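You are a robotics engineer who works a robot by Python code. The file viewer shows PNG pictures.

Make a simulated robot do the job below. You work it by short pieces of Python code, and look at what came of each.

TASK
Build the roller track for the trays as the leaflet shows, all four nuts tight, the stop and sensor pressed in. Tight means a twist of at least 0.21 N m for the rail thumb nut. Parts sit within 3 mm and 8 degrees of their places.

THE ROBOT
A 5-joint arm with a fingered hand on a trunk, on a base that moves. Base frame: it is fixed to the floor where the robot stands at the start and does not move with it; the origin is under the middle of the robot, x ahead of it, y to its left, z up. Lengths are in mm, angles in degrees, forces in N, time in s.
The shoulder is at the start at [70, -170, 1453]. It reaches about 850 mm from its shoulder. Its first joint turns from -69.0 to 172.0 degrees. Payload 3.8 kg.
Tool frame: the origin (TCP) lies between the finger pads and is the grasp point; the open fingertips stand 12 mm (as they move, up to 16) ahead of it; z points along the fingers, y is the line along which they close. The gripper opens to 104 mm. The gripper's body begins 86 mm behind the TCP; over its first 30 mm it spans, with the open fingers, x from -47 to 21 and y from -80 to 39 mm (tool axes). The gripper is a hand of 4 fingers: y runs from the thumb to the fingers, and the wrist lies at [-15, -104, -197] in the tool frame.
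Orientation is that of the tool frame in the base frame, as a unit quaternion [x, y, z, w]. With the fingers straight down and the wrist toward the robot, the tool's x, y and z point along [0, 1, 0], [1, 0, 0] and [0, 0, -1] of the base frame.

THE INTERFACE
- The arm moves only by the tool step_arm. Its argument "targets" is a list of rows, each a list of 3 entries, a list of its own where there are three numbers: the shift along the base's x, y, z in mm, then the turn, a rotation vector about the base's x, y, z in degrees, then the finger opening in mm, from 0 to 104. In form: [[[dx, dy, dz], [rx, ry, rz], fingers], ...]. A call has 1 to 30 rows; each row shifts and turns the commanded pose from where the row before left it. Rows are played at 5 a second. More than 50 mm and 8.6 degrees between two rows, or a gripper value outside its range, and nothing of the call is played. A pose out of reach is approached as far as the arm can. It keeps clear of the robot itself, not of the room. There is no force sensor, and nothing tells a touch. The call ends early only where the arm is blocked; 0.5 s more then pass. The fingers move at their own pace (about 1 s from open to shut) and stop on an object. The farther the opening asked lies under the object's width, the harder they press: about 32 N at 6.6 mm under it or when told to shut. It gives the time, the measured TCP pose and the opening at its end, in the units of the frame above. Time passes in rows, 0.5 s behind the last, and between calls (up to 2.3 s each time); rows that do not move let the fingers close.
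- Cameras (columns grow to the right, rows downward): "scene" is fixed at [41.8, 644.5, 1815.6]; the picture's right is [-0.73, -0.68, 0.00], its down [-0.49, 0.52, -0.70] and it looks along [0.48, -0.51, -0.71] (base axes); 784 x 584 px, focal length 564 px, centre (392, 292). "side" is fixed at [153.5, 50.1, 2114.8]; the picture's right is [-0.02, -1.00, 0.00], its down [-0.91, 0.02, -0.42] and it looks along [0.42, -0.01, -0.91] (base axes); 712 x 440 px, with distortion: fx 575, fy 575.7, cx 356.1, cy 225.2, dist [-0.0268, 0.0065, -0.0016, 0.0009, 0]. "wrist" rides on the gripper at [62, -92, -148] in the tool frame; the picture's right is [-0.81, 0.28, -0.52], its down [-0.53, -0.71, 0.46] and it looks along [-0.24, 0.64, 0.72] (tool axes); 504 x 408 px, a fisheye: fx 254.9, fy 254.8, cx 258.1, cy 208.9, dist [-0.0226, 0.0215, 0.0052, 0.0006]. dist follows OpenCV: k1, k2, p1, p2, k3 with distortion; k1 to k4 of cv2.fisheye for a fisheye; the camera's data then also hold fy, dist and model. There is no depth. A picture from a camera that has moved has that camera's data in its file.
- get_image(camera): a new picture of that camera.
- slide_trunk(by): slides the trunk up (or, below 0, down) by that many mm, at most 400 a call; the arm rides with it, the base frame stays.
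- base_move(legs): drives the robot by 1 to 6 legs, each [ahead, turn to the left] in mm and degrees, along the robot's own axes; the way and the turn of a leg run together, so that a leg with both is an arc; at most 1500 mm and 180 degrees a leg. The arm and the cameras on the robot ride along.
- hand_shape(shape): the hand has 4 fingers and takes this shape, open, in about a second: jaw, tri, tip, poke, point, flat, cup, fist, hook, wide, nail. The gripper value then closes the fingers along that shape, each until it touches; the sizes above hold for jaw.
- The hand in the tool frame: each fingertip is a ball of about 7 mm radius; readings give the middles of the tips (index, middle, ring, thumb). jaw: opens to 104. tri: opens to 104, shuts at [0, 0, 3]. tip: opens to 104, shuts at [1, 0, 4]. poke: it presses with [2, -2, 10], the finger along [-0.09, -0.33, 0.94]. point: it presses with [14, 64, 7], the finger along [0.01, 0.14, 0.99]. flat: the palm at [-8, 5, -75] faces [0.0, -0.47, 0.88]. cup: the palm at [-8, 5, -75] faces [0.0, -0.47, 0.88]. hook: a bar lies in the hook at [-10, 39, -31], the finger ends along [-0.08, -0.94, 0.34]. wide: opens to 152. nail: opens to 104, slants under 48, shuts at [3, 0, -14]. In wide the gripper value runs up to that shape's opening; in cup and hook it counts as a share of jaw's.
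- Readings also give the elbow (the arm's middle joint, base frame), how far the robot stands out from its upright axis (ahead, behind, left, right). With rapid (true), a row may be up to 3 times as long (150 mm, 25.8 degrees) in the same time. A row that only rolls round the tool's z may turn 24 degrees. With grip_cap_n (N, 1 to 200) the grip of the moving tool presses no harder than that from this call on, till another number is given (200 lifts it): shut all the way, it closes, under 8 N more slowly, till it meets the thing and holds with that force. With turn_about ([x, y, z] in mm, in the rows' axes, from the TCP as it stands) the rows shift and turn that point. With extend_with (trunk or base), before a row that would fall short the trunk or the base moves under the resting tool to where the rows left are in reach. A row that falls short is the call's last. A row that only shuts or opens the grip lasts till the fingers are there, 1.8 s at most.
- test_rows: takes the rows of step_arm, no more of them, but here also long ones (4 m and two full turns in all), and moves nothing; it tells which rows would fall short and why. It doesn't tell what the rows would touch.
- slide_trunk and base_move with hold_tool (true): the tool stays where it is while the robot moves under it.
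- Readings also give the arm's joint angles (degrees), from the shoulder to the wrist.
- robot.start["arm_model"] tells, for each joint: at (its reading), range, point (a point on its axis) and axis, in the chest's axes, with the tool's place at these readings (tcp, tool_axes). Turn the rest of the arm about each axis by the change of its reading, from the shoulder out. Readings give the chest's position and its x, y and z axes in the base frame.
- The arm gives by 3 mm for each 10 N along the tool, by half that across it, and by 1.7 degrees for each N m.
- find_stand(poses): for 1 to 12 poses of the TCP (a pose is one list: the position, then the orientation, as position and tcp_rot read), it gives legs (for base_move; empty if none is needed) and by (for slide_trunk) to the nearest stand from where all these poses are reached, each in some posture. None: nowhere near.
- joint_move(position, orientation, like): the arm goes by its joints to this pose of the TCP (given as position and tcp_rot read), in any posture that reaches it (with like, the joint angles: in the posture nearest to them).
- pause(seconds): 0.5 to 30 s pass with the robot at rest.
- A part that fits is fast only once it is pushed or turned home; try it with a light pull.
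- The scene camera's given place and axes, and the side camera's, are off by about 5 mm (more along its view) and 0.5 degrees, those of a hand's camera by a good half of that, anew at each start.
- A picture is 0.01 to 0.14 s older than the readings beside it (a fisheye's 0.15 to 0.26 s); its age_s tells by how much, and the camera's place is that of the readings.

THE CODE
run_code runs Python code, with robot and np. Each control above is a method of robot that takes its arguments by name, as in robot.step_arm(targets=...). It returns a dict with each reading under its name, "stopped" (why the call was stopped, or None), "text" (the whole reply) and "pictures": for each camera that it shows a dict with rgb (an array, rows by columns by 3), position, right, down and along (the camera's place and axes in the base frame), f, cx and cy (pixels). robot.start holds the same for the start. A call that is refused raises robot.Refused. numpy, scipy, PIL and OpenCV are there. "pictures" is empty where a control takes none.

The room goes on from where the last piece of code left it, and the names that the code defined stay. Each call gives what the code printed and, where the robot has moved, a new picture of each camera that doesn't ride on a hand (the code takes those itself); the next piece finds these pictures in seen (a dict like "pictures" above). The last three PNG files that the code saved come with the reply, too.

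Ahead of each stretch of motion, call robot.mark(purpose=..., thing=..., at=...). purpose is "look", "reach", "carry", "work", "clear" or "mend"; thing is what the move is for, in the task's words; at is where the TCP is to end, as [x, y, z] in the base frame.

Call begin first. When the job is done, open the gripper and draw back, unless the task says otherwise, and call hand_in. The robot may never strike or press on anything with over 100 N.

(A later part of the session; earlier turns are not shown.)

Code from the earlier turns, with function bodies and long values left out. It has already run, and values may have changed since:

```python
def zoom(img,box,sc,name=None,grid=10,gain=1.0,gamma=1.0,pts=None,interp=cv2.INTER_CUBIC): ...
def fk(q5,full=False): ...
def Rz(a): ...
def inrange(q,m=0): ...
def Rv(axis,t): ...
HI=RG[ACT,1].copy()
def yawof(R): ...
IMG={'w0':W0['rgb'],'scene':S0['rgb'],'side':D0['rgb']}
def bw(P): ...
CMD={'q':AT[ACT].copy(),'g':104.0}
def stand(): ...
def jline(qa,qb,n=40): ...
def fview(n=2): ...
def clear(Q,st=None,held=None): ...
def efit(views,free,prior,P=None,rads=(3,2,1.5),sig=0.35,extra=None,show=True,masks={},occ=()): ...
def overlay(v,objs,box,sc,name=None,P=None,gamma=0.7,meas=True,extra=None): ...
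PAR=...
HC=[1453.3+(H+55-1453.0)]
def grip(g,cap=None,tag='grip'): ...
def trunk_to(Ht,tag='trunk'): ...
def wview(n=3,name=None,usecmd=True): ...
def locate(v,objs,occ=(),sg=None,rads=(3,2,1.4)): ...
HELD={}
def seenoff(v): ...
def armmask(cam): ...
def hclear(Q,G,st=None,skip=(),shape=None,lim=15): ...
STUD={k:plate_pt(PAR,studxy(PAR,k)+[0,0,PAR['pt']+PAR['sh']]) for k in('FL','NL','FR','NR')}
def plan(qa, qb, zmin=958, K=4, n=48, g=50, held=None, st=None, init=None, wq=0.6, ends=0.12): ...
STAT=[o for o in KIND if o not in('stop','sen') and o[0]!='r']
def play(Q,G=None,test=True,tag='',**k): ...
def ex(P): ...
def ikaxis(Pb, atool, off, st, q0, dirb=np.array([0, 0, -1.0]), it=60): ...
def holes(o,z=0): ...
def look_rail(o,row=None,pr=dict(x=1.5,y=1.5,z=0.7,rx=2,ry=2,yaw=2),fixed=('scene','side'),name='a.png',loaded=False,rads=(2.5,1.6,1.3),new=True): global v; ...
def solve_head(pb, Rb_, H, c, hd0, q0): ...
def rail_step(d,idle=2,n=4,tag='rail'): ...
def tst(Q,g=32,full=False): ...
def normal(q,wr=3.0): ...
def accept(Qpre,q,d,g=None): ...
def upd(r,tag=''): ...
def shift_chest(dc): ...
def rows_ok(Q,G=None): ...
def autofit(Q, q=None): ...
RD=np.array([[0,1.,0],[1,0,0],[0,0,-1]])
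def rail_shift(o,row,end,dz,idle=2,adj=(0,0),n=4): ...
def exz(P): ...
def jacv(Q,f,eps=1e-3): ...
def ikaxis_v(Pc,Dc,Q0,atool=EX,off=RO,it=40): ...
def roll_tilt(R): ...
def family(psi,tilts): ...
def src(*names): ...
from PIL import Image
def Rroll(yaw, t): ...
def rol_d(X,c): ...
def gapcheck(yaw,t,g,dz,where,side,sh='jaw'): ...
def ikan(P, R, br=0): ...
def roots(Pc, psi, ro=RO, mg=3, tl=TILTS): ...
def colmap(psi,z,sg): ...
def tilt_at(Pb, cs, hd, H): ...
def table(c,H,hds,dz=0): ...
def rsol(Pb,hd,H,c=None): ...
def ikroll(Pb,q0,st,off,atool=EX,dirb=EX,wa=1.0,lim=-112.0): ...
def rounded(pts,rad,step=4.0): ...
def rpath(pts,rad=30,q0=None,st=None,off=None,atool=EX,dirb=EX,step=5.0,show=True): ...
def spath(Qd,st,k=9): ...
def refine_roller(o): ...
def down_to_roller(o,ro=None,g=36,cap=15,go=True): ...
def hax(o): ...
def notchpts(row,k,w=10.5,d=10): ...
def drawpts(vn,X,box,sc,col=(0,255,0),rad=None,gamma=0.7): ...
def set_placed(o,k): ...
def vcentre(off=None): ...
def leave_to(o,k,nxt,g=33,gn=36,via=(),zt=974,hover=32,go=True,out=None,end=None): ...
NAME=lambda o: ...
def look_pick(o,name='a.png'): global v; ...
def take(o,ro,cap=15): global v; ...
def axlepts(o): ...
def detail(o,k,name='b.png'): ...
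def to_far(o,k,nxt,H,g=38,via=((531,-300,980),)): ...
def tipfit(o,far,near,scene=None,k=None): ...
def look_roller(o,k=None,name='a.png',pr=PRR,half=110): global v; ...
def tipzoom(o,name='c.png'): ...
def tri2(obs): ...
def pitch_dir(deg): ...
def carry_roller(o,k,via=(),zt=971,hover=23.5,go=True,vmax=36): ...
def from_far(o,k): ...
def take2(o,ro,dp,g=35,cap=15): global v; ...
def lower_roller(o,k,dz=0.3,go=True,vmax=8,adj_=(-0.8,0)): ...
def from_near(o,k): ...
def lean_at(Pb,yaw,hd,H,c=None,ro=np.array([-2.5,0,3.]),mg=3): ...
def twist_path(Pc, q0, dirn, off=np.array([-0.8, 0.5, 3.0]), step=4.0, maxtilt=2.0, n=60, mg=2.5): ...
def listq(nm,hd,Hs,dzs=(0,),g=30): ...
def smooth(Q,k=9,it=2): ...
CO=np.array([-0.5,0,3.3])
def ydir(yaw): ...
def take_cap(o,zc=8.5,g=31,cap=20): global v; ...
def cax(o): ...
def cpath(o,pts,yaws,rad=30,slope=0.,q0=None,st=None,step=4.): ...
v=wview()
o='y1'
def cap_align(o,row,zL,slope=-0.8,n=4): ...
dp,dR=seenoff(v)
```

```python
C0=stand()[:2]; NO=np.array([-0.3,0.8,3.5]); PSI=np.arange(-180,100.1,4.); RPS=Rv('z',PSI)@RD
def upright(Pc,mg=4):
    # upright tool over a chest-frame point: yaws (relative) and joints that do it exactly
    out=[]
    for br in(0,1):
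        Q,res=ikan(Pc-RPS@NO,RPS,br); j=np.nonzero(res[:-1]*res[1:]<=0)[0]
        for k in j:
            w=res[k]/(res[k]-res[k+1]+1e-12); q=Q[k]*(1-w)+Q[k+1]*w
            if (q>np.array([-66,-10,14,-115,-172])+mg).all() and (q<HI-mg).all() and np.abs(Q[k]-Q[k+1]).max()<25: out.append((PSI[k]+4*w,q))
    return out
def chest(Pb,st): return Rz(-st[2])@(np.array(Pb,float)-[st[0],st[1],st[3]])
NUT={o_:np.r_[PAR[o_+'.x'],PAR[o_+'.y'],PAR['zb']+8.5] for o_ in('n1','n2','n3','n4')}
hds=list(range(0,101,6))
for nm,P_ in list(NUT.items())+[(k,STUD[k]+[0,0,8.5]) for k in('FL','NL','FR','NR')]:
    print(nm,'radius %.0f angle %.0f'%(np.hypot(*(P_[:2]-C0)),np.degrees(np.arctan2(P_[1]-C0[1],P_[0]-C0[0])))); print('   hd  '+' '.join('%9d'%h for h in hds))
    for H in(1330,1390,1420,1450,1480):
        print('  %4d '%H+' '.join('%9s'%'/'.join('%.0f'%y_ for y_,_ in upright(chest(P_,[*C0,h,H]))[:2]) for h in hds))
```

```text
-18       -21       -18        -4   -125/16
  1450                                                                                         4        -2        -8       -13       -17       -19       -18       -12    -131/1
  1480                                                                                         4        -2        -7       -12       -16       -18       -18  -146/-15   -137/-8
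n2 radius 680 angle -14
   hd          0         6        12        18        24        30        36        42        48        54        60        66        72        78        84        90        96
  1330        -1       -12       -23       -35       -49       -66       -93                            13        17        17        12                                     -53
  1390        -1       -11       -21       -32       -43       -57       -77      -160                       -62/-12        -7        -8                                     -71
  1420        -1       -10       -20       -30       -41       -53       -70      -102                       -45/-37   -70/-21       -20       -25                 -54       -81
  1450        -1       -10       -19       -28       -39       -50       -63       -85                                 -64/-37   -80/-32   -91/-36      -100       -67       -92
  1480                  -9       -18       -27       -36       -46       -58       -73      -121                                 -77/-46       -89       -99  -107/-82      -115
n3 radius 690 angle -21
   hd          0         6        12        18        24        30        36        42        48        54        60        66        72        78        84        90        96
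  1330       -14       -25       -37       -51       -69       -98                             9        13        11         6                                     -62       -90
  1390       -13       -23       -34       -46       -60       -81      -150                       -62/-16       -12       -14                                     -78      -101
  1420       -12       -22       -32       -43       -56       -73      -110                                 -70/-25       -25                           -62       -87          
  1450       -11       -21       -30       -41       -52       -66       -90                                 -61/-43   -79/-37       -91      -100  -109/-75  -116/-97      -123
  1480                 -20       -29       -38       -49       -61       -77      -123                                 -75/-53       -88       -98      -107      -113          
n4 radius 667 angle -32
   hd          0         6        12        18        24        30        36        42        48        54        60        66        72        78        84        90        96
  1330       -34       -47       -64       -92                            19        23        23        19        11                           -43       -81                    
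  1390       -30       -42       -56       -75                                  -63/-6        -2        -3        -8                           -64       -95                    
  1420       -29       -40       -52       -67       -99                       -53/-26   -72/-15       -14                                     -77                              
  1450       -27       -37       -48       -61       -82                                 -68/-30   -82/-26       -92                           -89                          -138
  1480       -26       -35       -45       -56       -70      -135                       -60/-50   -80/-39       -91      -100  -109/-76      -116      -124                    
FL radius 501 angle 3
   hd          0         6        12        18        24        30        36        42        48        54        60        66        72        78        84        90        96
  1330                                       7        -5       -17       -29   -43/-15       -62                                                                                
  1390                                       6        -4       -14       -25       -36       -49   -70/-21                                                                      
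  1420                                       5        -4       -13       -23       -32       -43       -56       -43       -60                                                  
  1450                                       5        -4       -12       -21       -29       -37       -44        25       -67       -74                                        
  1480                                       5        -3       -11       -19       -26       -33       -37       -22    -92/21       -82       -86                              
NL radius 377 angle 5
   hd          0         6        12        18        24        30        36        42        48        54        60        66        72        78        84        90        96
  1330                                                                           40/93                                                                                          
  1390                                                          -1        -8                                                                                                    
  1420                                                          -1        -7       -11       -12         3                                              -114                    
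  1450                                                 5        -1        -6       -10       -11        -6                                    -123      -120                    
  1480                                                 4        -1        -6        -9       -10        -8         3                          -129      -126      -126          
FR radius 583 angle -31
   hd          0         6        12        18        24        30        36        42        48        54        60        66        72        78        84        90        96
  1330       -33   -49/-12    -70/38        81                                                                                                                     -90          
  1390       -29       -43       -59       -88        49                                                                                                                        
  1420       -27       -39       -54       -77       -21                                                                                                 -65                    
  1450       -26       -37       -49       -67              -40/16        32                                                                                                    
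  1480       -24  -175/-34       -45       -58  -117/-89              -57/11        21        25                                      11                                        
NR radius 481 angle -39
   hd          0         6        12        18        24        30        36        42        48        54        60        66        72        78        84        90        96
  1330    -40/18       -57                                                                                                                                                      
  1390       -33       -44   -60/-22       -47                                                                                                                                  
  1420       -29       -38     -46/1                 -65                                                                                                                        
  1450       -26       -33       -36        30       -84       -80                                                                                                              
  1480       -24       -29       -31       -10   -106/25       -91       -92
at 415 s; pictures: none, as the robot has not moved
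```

```python
def twist_family(Pc,seed,maxtilt=3.0,step=3.):
    A=twist_path(Pc,seed,1,off=NO,step=step,maxtilt=maxtilt); B=twist_path(Pc,seed,-1,off=NO,step=step,maxtilt=maxtilt)
    return np.vstack([B[::-1],A[1:]]) if len(A) and len(B) else np.zeros((0,7))
def best_twist(Pb,st,maxtilt=3.0):
    Pc=chest(Pb,st); best=np.zeros((0,7))
    seeds=[q for _,q in upright(Pc)]
    for br in(0,):
        Q,res=ikan(Pc-RPS@NO,RPS,br); m=np.abs(np.nan_to_num(res,nan=99)); m[~((Q>np.array([-62,-6,16,-111,-168])).all(1)&(Q<HI-4).all(1))]=99
        if m.min()<4: seeds.append(Q[m.argmin()])
    for q in seeds:
        F=twist_family(Pc,q,maxtilt)
        if len(F)>len(best): best=F
    return best
for hd in(15,18.1,21):
  for H in(1430,1445,1460,1475,1486):
    s_=''
    for mt in(1.5,3.0):
        F=best_twist(STUD['NR']+[0,0,5],[*C0,hd,H],mt); s_+=' | tilt<%.1f: %s'%(mt,'none' if not len(F) else 'yaw %.0f..%.0f span %.0f'%(F[0,5],F[-1,5],F[-1,5]-F[0,5]))
    print(hd,H,s_)
for o_ in('n2','n3','n4'):
  for H in(1401,1440,1460,1475):
    st_=[*C0,18.1,H]; print(o_,H,[(round(y_),q.round(0),clear(q,st_)) for dz in(0,25) for y_,q in upright(chest(NUT[o_]+[0,0,dz],st_))])
```

```text
15 1430  | tilt<1.5: yaw -56..-14 span 42 | tilt<3.0: yaw -71..-2 span 69
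15 1445  | tilt<1.5: yaw -44..10 span 54 | tilt<3.0: yaw -59..16 span 75
15 1460  | tilt<1.5: yaw -38..-14 span 24 | tilt<3.0: yaw -50..-2 span 48
15 1475  | tilt<1.5: yaw -36..-21 span 15 | tilt<3.0: yaw -46..-10 span 36
15 1486  | tilt<1.5: yaw -32..-20 span 12 | tilt<3.0: yaw -43..-13 span 30
18.1 1430  | tilt<1.5: yaw -80..-44 span 36 | tilt<3.0: yaw -107..-32 span 75
18.1 1445  | tilt<1.5: yaw 30..33 span 3 | tilt<3.0: yaw 27..36 span 9
18.1 1460  | tilt<1.5: yaw 3..15 span 12 | tilt<3.0: yaw -57..21 span 78
18.1 1475  | tilt<1.5: yaw -20..1 span 21 | tilt<3.0: yaw -44..7 span 51
18.1 1486  | tilt<1.5: yaw -25..-7 span 18 | tilt<3.0: yaw -40..-1 span 39
21 1430  | tilt<1.5: yaw -107..-56 span 51 | tilt<3.0: yaw -110..-47 span 63
21 1445  | tilt<1.5: yaw -115..-73 span 42 | tilt<3.0: yaw -115..-49 span 66
21 1460  | tilt<1.5: yaw -118..-100 span 18 | tilt<3.0: yaw -118..-58 span 60
21 1475  | tilt<1.5: yaw -125..-110 span 15 | tilt<3.0: yaw -125..-95 span 30
21 1486  | tilt<1.5: yaw -128..-116 span 12 | tilt<3.0: yaw -15..12 span 27
n2 1401 [(-31, array([ 18.,  19.,  70., -56.,  30.]), {'shelf': 74, 'wall': 75, 'bench': 35}), (-33, array([ 18.,  19.,  75., -61.,  32.]), {'shelf': 55, 'wall': 75, 'bench': 60, 'leaf': 85})]
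n2 1440 [(-29, array([ 20.,  17.,  60., -47.,  28.]), {'shelf': 74, 'wall': 74, 'bench': 35}), (-30, array([ 19.,  18.,  66., -53.,  30.]), {'shelf': 55, 'wall': 74, 'bench': 60, 'leaf': 86})]
n2 1460 [(-28, array([ 21.,  17.,  53., -41.,  27.]), {'shelf': 74, 'wall': 74, 'bench': 35}), (-29, array([ 19.,  18.,  61., -48.,  28.]), {'shelf': 55, 'wall': 74, 'bench': 60, 'leaf': 86})]
n2 1475 [(-27, array([ 23.,  16.,  48., -37.,  26.]), {'shelf': 74, 'wall': 73, 'bench': 35}), (-29, array([ 20.,  17.,  57., -44.,  27.]), {'shelf': 55, 'wall': 74, 'bench': 60, 'leaf': 86})]
n3 1401 [(-45, array([ 15.,  26.,  71., -58.,  44.]), {'shelf': 80, 'bench': 35}), (-47, array([ 14.,  27.,  76., -64.,  46.]), {'shelf': 61, 'bench': 60})]
n3 1440 [(-42, array([ 16.,  24.,  61., -49.,  41.]), {'shelf': 81, 'bench': 35}), (-44, array([ 15.,  25.,  67., -55.,  43.]), {'shelf': 62, 'bench': 60})]
n3 1460 [(-40, array([ 17.,  23.,  55., -43.,  39.]), {'shelf': 81, 'bench': 35}), (-42, array([ 16.,  24.,  62., -50.,  41.]), {'shelf': 63, 'bench': 60})]
n3 1475 [(-39, array([ 19.,  23.,  50., -39.,  37.]), {'shelf': 82, 'bench': 35}), (-41, array([ 17.,  24.,  58., -46.,  40.]), {'shelf': 63, 'bench': 60})]
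n4 1401 [(-72, array([  2.,  35.,  80., -71.,  74.]), {'bench': 35}), (-79, array([  4.,  36.,  83., -79.,  79.]), {'bench': 60})]
n4 1440 [(-63, array([  2.,  34.,  72., -58.,  67.]), {'bench': 35}), (-69, array([  2.,  35.,  77., -66.,  72.]), {'bench': 60})]
n4 1460 [(-60, array([  2.,  33.,  67., -52.,  64.]), {'bench': 35}), (-64, array([  2.,  34.,  73., -60.,  68.]), {'bench': 60})]
n4 1475 [(-57, array([  3.,  32.,  63., -47.,  61.]), {'bench': 35}), (-61, array([  2.,  33.,  70., -55.,  65.]), {'bench': 60})]
at 415 s; pictures: none, as the robot has not moved
```

```python
robot.mark(purpose='clear',thing='yellow cap rail',at=bw(vcentre(CO)+[0,0,58]).round(0).tolist()); grip(27)
trunk_to(1457.6); robot.pause(seconds=0.5)
PAR['y1.z']=920.2-PAR['zb']; PAR['y1.rx']=PAR['y1.ry']=0.
v=wview(); fview(); locate(v,STAT,occ=('y1',)); ks=['y1.'+k for k in('x','y','z','rx','yaw')]
efit({v:['y1'],'scene_now':['y1']},ks,{k:2 for k in ks},rads=(3,2,1.3),masks={'scene_now':armmask('scene')},show=2); print([h.round(1) for h in holes('y1')])
overlay(v,STAT+['y1'],(0,0,504,408),2,name='a.png',meas=False)
Image.fromarray(np.hstack([zoom(IMG['scene_now'],(335,320,425,410),8,gamma=0.7),zoom(IMG['side_now'],(400,235,490,325),8,gamma=0.8)])).save('b.png')
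```

```text
t 416.2 stand [  93.2   34.5   18.1 1401.5] tcp [ 468.3 -100.   936. ] yaw 0.6 grip 28.0 | r-c [ 0.9  0.7 -0.2] dq [ 0.  -0.4 -1.1  1.1  0.1] flex 0.3
tips [[7.4, 22.3, 3.5], [-8.5, 20.5, 4.5], [-25.2, -6.6, -55.7], [-0.8, -20.8, 3.1]]
t 417.4 stand [  93.    34.4   18.1 1457. ] tcp [ 467.3 -100.6  990.7] yaw 0.6 grip 27.2 | r-c [-0.1  0.2 -1. ] dq [ 0.  -0.4 -0.9  0.8  0.1] flex 0.2
w151 n {'plate': 9, 'sock': 27, 'slot': 3, 'stFL': 9, 'stNL': 8, 'stNR': 7, 'n2': 43, 'sen': 33, 'stop': 30, 'sp1': 11, 'sp2': 18, 'sp4': 9, 'g1': 17, 'g2': 34, 'rF1': 3, 'rN1': 30, 'rF2': 31, 'rN2': 36, 'rF3': 8, 'y2': 47} 
   seen tcp [467.61 -99.05 990.58] seen-cmd [ 0.22  1.73 -1.14] [ 0.16  0.14 -0.17] sd [0.21 0.23 0.11 0.04 0.04 0.02]
fit n=133 med|r|=0.20 y1.x=469.04(0.09) y1.y=-100.09(0.15) y1.z=59.15(0.21) y1.rx=-0.14(0.08) y1.yaw=-0.12(0.04)
[array([469.4,  65. , 920.7]), array([ 468.7, -265.2,  921.5])]
at 418 s; pictures: scene, side, a.png, b.png
```

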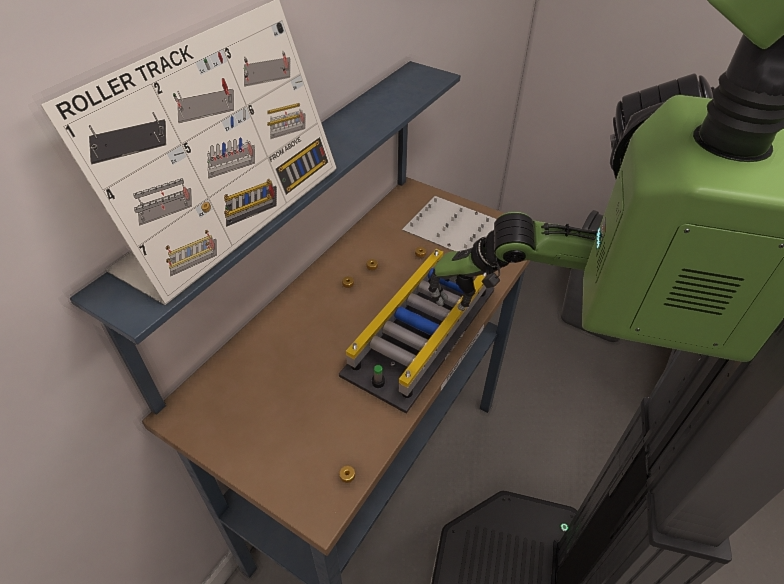

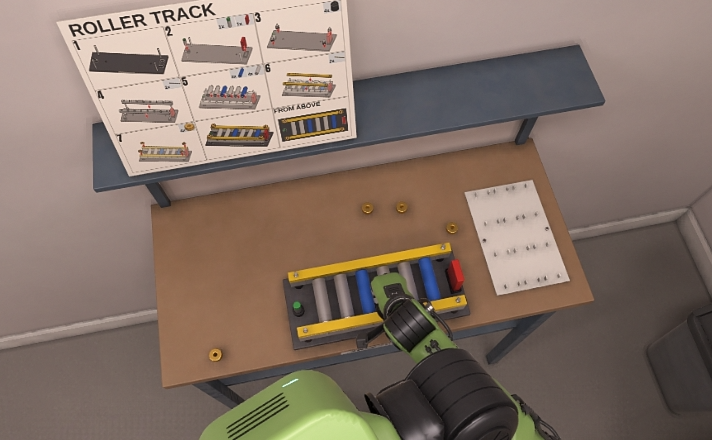

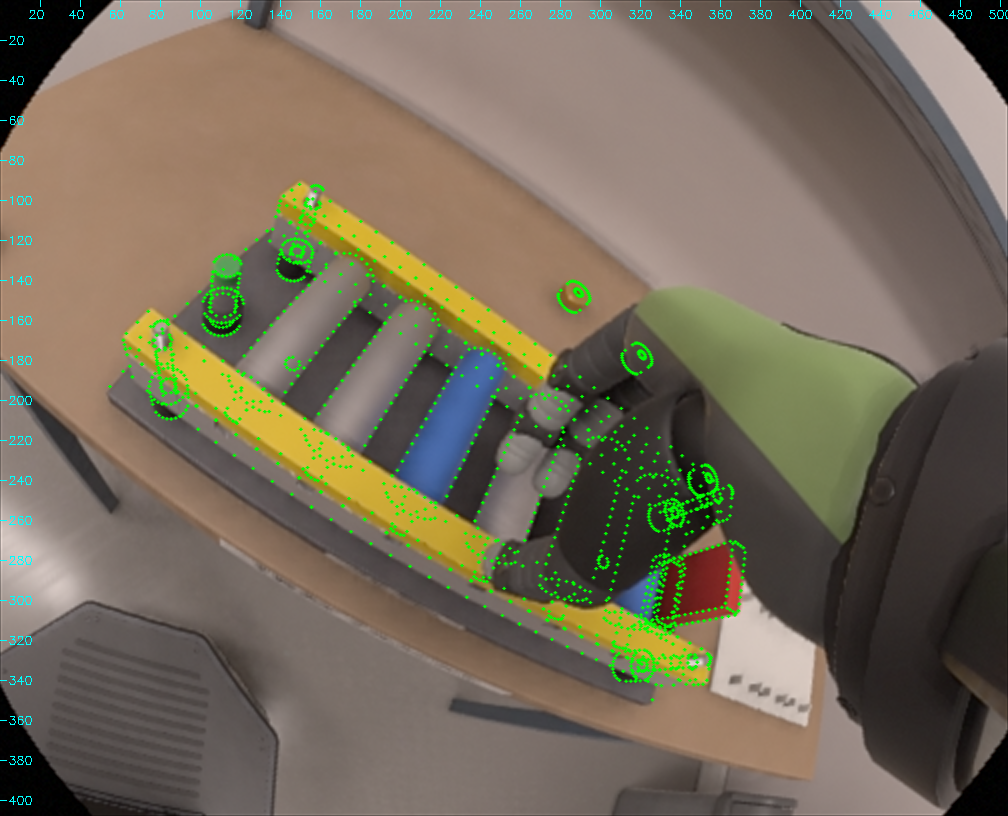

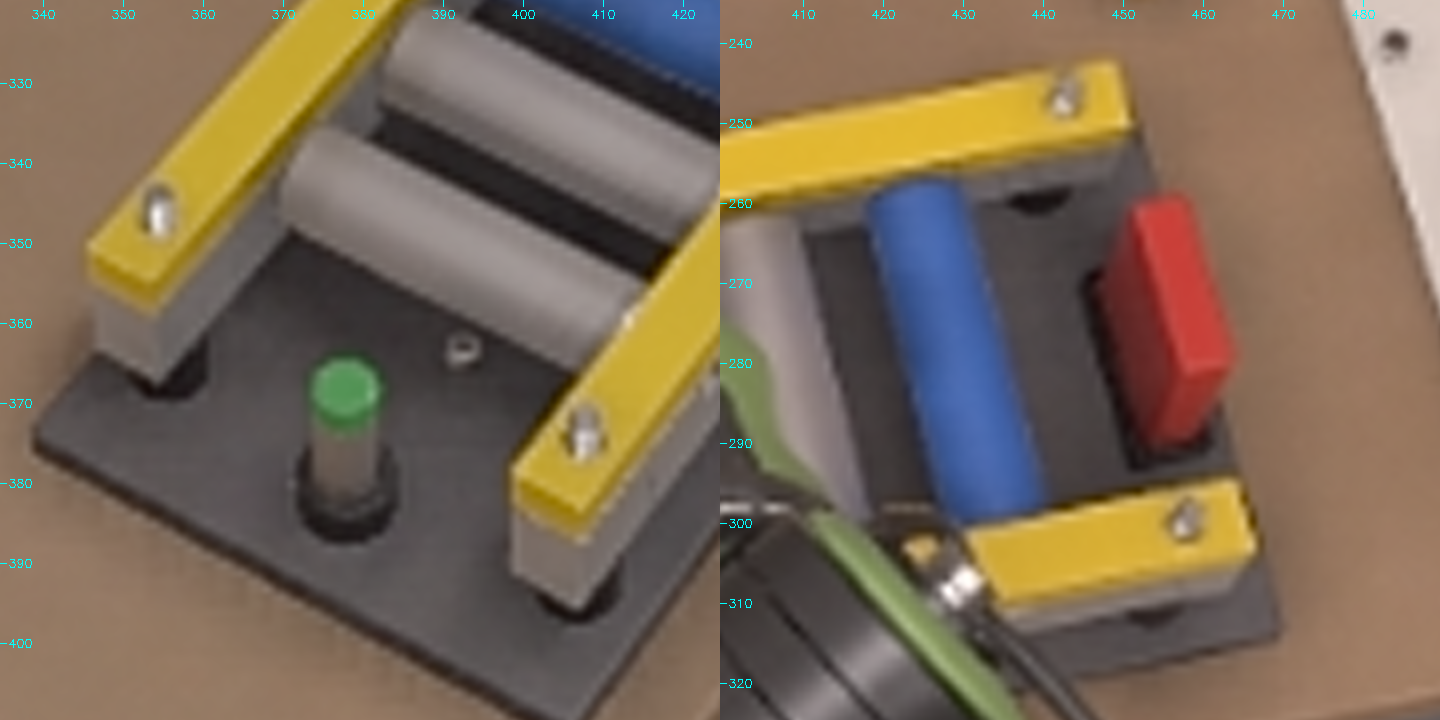

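```python
PAR['y1.z']=PAR['y2.z']=920.7-PAR['zb']; PAR['y1.rx']=0.; STAT.append('y1')
def up_q(Pb,q0,st=None,off=NO):
    st=stand() if st is None else st; q,ok=ikaxis(np.array(Pb,float),np.array([0,0,1.]),off,st,q0); assert ok and inrange(q,1),q; return q
def upath(pts,rad=20,q0=None,st=None,off=NO,step=3.):
    st=stand() if st is None else np.array(st,float); q=CMD['q'].copy() if q0 is None else np.array(q0,float); p,R=fk(q); Rs=Rz(st[2]); P0=Rs@(p+R@off)+[st[0],st[1],st[3]]; d0=Rs@R[:,2]
    X_=rounded([P0]+list(pts),rad,step); Q=[q]
    for i,P_ in enumerate(X_[1:]):
        w=min(1,(i+1)/min(len(X_)-1,5)); d=d0*(1-w)+np.array([0,0,-1.])*w; q,ok=ikaxis(P_,np.array([0,0,1.]),off,st,q,dirb=d/np.linalg.norm(d)); assert ok and inrange(q,1),(i,q); Q.append(q)
    return np.array(Q)
for o_ in('n4','n3'):
    qh=up_q(NUT[o_]+[0,0,25],[2,34,73,-60,68]); qg=up_q(NUT[o_]+[0,0,1],qh)
    print(o_,qh.round(0),'yaw',yawof(Rz(stand()[2])@fk(qg)[1]).round(0),hclear(qg[None],38,lim=25),clear(qh))
qh=up_q(NUT['n4']+[0,0,25],[2,34,73,-60,68])
Qd=plan(CMD['q'],qh,zmin=962,g=38,ends=0.22); spath(Qd,stand(),9); print(clear(Qd),hclear(Qd,38,lim=25))
```

```text
n4 [  2.  34.  74. -61.  69.] yaw -42.0 {'plate': 15.7, 'stFR': 17.7, 'n4': 6.6, 'y2': 10.3, 'g1': 12.8, 'bench': 1.7} {'bench': 60}
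n3 [ 16.  24.  63. -51.  41.] yaw -22.0 {'n3': 6.6, 'bench': 1.7} {'shelf': 63, 'bench': 60}
   [ 467. -101.  992.] z axis [-0.06 -0.02 -1.  ] yaw 1 [-29.  20. 133. -73.  32.]
   [ 492. -121.  989.] z axis [-0.05 -0.03 -1.  ] yaw -4 [-26.  24. 129. -74.  38.]
   [ 520. -146.  986.] z axis [-0.03 -0.03 -1.  ] yaw -10 [-23.  28. 125. -75.  45.]
   [ 548. -172.  985.] z axis [-0.02 -0.04 -1.  ] yaw -16 [-19.  31. 121. -75.  51.]
   [ 577. -199.  988.] z axis [ 0.   -0.05 -1.  ] yaw -22 [-16.  34. 116. -76.  56.]
   [ 605. -227.  988.] z axis [ 0.02 -0.06 -1.  ] yaw -28 [-12.  36. 110. -76.  61.]
   [ 631. -256.  976.] z axis [ 0.03 -0.06 -1.  ] yaw -34 [ -8.  37. 102. -73.  64.]
   [ 652. -285.  947.] z axis [ 0.02 -0.04 -1.  ] yaw -41 [ -4.  36.  90. -68.  67.]
   [ 661. -314.  899.] z axis [ 0.  0. -1.] yaw -47 [  2.  34.  74. -61.  69.]
{'bench': 60} {'stFR': 20.8, 'n4': 16.5, 'y2': 18.6, 'g1': 22.1}
at 418 s; pictures: none, as the robot has not moved
```

```python
import inspect
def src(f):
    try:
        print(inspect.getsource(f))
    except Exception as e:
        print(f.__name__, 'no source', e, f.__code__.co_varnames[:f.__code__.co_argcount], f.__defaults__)
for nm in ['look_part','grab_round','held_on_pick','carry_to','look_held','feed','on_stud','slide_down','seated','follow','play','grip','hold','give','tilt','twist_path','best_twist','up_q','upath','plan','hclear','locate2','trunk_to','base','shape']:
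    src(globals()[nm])
print(CMD)
```

```text
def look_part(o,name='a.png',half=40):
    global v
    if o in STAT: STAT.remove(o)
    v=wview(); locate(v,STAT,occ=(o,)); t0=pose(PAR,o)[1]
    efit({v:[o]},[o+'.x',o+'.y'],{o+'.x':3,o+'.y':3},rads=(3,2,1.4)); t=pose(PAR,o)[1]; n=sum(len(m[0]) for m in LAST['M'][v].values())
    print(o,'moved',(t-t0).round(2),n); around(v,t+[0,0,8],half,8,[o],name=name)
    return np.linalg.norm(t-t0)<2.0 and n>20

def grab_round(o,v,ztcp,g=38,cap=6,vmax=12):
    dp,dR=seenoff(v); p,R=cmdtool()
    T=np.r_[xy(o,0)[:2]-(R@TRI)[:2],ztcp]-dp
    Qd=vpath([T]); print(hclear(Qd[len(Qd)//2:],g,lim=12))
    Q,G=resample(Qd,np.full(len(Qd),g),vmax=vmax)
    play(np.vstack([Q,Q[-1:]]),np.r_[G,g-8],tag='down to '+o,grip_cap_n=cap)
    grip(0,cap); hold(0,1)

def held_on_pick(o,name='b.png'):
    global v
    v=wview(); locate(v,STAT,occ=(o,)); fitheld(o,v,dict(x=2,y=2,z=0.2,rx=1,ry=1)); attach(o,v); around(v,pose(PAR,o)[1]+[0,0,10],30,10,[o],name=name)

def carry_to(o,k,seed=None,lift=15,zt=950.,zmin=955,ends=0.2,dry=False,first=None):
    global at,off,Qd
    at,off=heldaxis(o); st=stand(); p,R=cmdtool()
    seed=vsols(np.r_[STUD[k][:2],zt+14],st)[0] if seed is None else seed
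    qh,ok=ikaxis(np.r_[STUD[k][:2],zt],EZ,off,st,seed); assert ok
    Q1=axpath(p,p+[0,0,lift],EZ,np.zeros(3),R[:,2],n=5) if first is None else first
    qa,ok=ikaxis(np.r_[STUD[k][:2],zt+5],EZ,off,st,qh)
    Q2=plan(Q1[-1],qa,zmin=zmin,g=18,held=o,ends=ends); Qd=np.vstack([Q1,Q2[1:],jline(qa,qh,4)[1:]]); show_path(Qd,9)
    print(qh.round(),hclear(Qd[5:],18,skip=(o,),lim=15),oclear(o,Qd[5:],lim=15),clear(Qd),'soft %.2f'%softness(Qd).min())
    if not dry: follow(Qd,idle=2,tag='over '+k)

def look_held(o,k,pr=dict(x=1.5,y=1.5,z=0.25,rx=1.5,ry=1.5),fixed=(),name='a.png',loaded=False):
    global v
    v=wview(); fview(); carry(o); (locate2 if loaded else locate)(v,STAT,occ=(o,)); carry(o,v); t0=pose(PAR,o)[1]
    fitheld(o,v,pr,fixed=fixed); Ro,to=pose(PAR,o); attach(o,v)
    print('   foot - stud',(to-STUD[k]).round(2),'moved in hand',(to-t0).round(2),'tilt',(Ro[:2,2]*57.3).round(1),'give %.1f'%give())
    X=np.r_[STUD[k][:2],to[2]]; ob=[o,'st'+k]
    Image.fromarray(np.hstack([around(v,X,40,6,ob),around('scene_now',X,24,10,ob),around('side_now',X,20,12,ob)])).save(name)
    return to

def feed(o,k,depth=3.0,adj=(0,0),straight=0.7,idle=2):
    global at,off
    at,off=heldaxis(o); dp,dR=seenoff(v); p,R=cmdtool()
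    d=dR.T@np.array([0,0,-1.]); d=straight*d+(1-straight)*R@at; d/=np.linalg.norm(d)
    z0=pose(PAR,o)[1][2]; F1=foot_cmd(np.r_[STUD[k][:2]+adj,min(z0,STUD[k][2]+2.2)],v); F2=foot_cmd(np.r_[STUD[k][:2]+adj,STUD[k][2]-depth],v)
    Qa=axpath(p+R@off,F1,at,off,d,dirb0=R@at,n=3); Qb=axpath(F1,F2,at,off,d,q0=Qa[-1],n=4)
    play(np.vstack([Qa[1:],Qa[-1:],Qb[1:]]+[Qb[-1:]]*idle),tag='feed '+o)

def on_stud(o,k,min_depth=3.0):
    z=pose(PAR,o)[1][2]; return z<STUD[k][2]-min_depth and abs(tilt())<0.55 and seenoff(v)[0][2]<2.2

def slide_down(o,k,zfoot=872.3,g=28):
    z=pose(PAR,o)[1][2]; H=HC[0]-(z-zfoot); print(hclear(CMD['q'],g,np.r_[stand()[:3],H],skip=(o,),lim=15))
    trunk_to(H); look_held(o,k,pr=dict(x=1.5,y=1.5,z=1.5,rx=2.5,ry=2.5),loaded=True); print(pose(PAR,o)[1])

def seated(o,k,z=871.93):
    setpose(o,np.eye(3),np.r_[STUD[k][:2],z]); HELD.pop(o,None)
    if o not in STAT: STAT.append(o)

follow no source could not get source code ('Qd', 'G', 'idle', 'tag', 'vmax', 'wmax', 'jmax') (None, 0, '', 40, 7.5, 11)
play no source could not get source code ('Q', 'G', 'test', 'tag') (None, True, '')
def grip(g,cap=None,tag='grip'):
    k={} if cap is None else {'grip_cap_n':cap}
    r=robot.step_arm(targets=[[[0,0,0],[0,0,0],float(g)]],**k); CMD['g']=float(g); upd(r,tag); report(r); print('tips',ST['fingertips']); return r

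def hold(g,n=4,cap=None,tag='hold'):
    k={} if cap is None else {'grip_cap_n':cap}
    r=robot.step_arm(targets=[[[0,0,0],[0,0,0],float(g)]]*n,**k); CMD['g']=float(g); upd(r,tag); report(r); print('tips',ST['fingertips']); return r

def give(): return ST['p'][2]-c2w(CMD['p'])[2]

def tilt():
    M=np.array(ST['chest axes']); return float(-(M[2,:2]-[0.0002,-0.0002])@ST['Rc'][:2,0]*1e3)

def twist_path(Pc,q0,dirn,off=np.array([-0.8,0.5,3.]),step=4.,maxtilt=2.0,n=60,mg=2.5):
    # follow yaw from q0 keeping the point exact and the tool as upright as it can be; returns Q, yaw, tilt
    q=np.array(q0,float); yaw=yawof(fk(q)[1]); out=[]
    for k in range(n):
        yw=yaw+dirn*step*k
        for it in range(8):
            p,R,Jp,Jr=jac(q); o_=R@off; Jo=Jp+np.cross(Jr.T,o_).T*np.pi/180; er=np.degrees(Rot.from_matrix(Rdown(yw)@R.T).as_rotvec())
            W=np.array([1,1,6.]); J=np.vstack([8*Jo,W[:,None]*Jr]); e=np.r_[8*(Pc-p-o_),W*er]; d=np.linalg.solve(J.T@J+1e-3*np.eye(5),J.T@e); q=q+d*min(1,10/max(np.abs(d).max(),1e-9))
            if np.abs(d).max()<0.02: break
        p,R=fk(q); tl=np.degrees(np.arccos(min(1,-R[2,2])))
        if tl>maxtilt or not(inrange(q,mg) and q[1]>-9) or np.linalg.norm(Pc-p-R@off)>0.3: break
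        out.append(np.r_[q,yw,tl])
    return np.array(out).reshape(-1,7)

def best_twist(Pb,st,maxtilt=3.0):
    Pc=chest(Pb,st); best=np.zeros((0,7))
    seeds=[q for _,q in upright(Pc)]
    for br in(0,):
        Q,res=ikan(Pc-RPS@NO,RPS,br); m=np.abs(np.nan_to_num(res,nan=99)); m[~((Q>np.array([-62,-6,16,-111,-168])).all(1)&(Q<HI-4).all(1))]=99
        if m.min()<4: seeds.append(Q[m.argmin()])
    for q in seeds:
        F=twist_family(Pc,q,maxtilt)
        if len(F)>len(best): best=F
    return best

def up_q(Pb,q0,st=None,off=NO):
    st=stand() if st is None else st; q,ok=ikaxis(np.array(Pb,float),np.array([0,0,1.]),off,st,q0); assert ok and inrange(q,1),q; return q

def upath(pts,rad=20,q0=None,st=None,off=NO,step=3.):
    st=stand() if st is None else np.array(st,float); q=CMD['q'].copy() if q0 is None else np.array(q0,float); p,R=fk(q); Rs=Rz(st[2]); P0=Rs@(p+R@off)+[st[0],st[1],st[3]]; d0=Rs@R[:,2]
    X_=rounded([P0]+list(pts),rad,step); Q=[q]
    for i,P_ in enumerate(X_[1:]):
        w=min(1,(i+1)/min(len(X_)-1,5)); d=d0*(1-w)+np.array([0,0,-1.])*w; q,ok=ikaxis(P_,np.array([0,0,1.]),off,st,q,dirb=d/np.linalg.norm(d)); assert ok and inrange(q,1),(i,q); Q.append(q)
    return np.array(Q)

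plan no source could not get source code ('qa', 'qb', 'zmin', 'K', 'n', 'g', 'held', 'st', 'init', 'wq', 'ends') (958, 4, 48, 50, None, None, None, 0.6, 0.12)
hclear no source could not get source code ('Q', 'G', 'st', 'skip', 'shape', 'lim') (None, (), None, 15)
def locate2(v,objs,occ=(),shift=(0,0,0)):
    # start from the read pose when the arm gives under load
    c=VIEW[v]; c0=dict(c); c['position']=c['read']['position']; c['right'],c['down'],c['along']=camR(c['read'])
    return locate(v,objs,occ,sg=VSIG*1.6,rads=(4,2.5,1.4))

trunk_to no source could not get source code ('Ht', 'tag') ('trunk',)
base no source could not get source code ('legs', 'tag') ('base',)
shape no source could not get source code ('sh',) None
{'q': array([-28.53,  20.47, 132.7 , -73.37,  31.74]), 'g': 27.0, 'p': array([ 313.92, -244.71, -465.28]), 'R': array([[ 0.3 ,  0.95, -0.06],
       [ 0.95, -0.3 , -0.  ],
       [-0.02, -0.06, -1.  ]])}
at 418 s; pictures: none, as the robot has not moved
```

```python
r1=robot.get_image(camera='scene'); r2=robot.get_image(camera='side'); r3=robot.get_image(camera='wrist')
for r,n in((r1,'scene'),(r2,'side'),(r3,'wrist')):
    im=r['pictures'][n]['rgb']; Image.fromarray(im).resize((im.shape[1]*2,im.shape[0]*2),Image.LANCZOS).save({'scene':'a.png','side':'b.png','wrist':'c.png'}[n])
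print(r1['text'][:1500])
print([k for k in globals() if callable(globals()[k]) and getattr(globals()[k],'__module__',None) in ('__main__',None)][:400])
```

```text
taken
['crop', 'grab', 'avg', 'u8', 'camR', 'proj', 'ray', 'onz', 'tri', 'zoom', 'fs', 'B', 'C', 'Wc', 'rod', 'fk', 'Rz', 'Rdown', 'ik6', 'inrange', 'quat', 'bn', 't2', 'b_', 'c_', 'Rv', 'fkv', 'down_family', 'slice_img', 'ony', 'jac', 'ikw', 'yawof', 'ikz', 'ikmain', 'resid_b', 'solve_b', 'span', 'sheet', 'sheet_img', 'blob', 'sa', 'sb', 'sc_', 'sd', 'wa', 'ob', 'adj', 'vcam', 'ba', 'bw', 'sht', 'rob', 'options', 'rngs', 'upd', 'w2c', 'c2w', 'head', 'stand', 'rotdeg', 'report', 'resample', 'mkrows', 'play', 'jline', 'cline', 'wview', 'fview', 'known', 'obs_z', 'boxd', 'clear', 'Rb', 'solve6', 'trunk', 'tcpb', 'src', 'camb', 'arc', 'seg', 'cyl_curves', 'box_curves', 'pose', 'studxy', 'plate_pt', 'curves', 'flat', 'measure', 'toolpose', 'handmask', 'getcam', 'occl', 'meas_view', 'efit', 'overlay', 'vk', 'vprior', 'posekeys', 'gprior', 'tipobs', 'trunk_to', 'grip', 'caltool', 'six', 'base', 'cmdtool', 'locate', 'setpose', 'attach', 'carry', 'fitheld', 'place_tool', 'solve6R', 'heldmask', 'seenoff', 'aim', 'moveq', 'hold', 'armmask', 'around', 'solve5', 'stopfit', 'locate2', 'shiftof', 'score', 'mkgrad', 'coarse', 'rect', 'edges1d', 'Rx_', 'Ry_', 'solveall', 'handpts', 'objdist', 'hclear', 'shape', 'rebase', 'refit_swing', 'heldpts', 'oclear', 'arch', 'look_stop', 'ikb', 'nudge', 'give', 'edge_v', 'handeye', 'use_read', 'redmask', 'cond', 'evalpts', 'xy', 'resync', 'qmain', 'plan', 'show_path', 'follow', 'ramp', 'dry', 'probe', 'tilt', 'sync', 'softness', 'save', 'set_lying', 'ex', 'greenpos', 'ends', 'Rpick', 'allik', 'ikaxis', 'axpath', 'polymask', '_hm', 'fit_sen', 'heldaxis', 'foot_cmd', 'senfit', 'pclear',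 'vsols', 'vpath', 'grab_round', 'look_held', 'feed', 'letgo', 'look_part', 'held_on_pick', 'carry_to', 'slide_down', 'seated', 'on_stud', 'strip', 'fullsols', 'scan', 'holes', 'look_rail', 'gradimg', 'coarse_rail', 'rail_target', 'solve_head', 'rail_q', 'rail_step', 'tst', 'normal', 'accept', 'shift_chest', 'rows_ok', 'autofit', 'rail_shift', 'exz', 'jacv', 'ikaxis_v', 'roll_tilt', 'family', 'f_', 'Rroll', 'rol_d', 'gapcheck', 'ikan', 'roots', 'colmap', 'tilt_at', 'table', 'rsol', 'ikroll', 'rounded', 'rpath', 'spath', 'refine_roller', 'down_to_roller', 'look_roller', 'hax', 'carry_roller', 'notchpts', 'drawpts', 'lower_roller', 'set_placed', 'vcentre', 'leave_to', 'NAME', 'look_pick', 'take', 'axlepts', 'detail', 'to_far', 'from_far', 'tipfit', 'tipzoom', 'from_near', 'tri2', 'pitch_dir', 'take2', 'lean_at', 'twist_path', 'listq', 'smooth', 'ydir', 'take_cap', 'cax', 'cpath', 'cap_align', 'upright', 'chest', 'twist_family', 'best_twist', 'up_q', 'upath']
at 418 s; pictures: a.png, b.png, c.png
```

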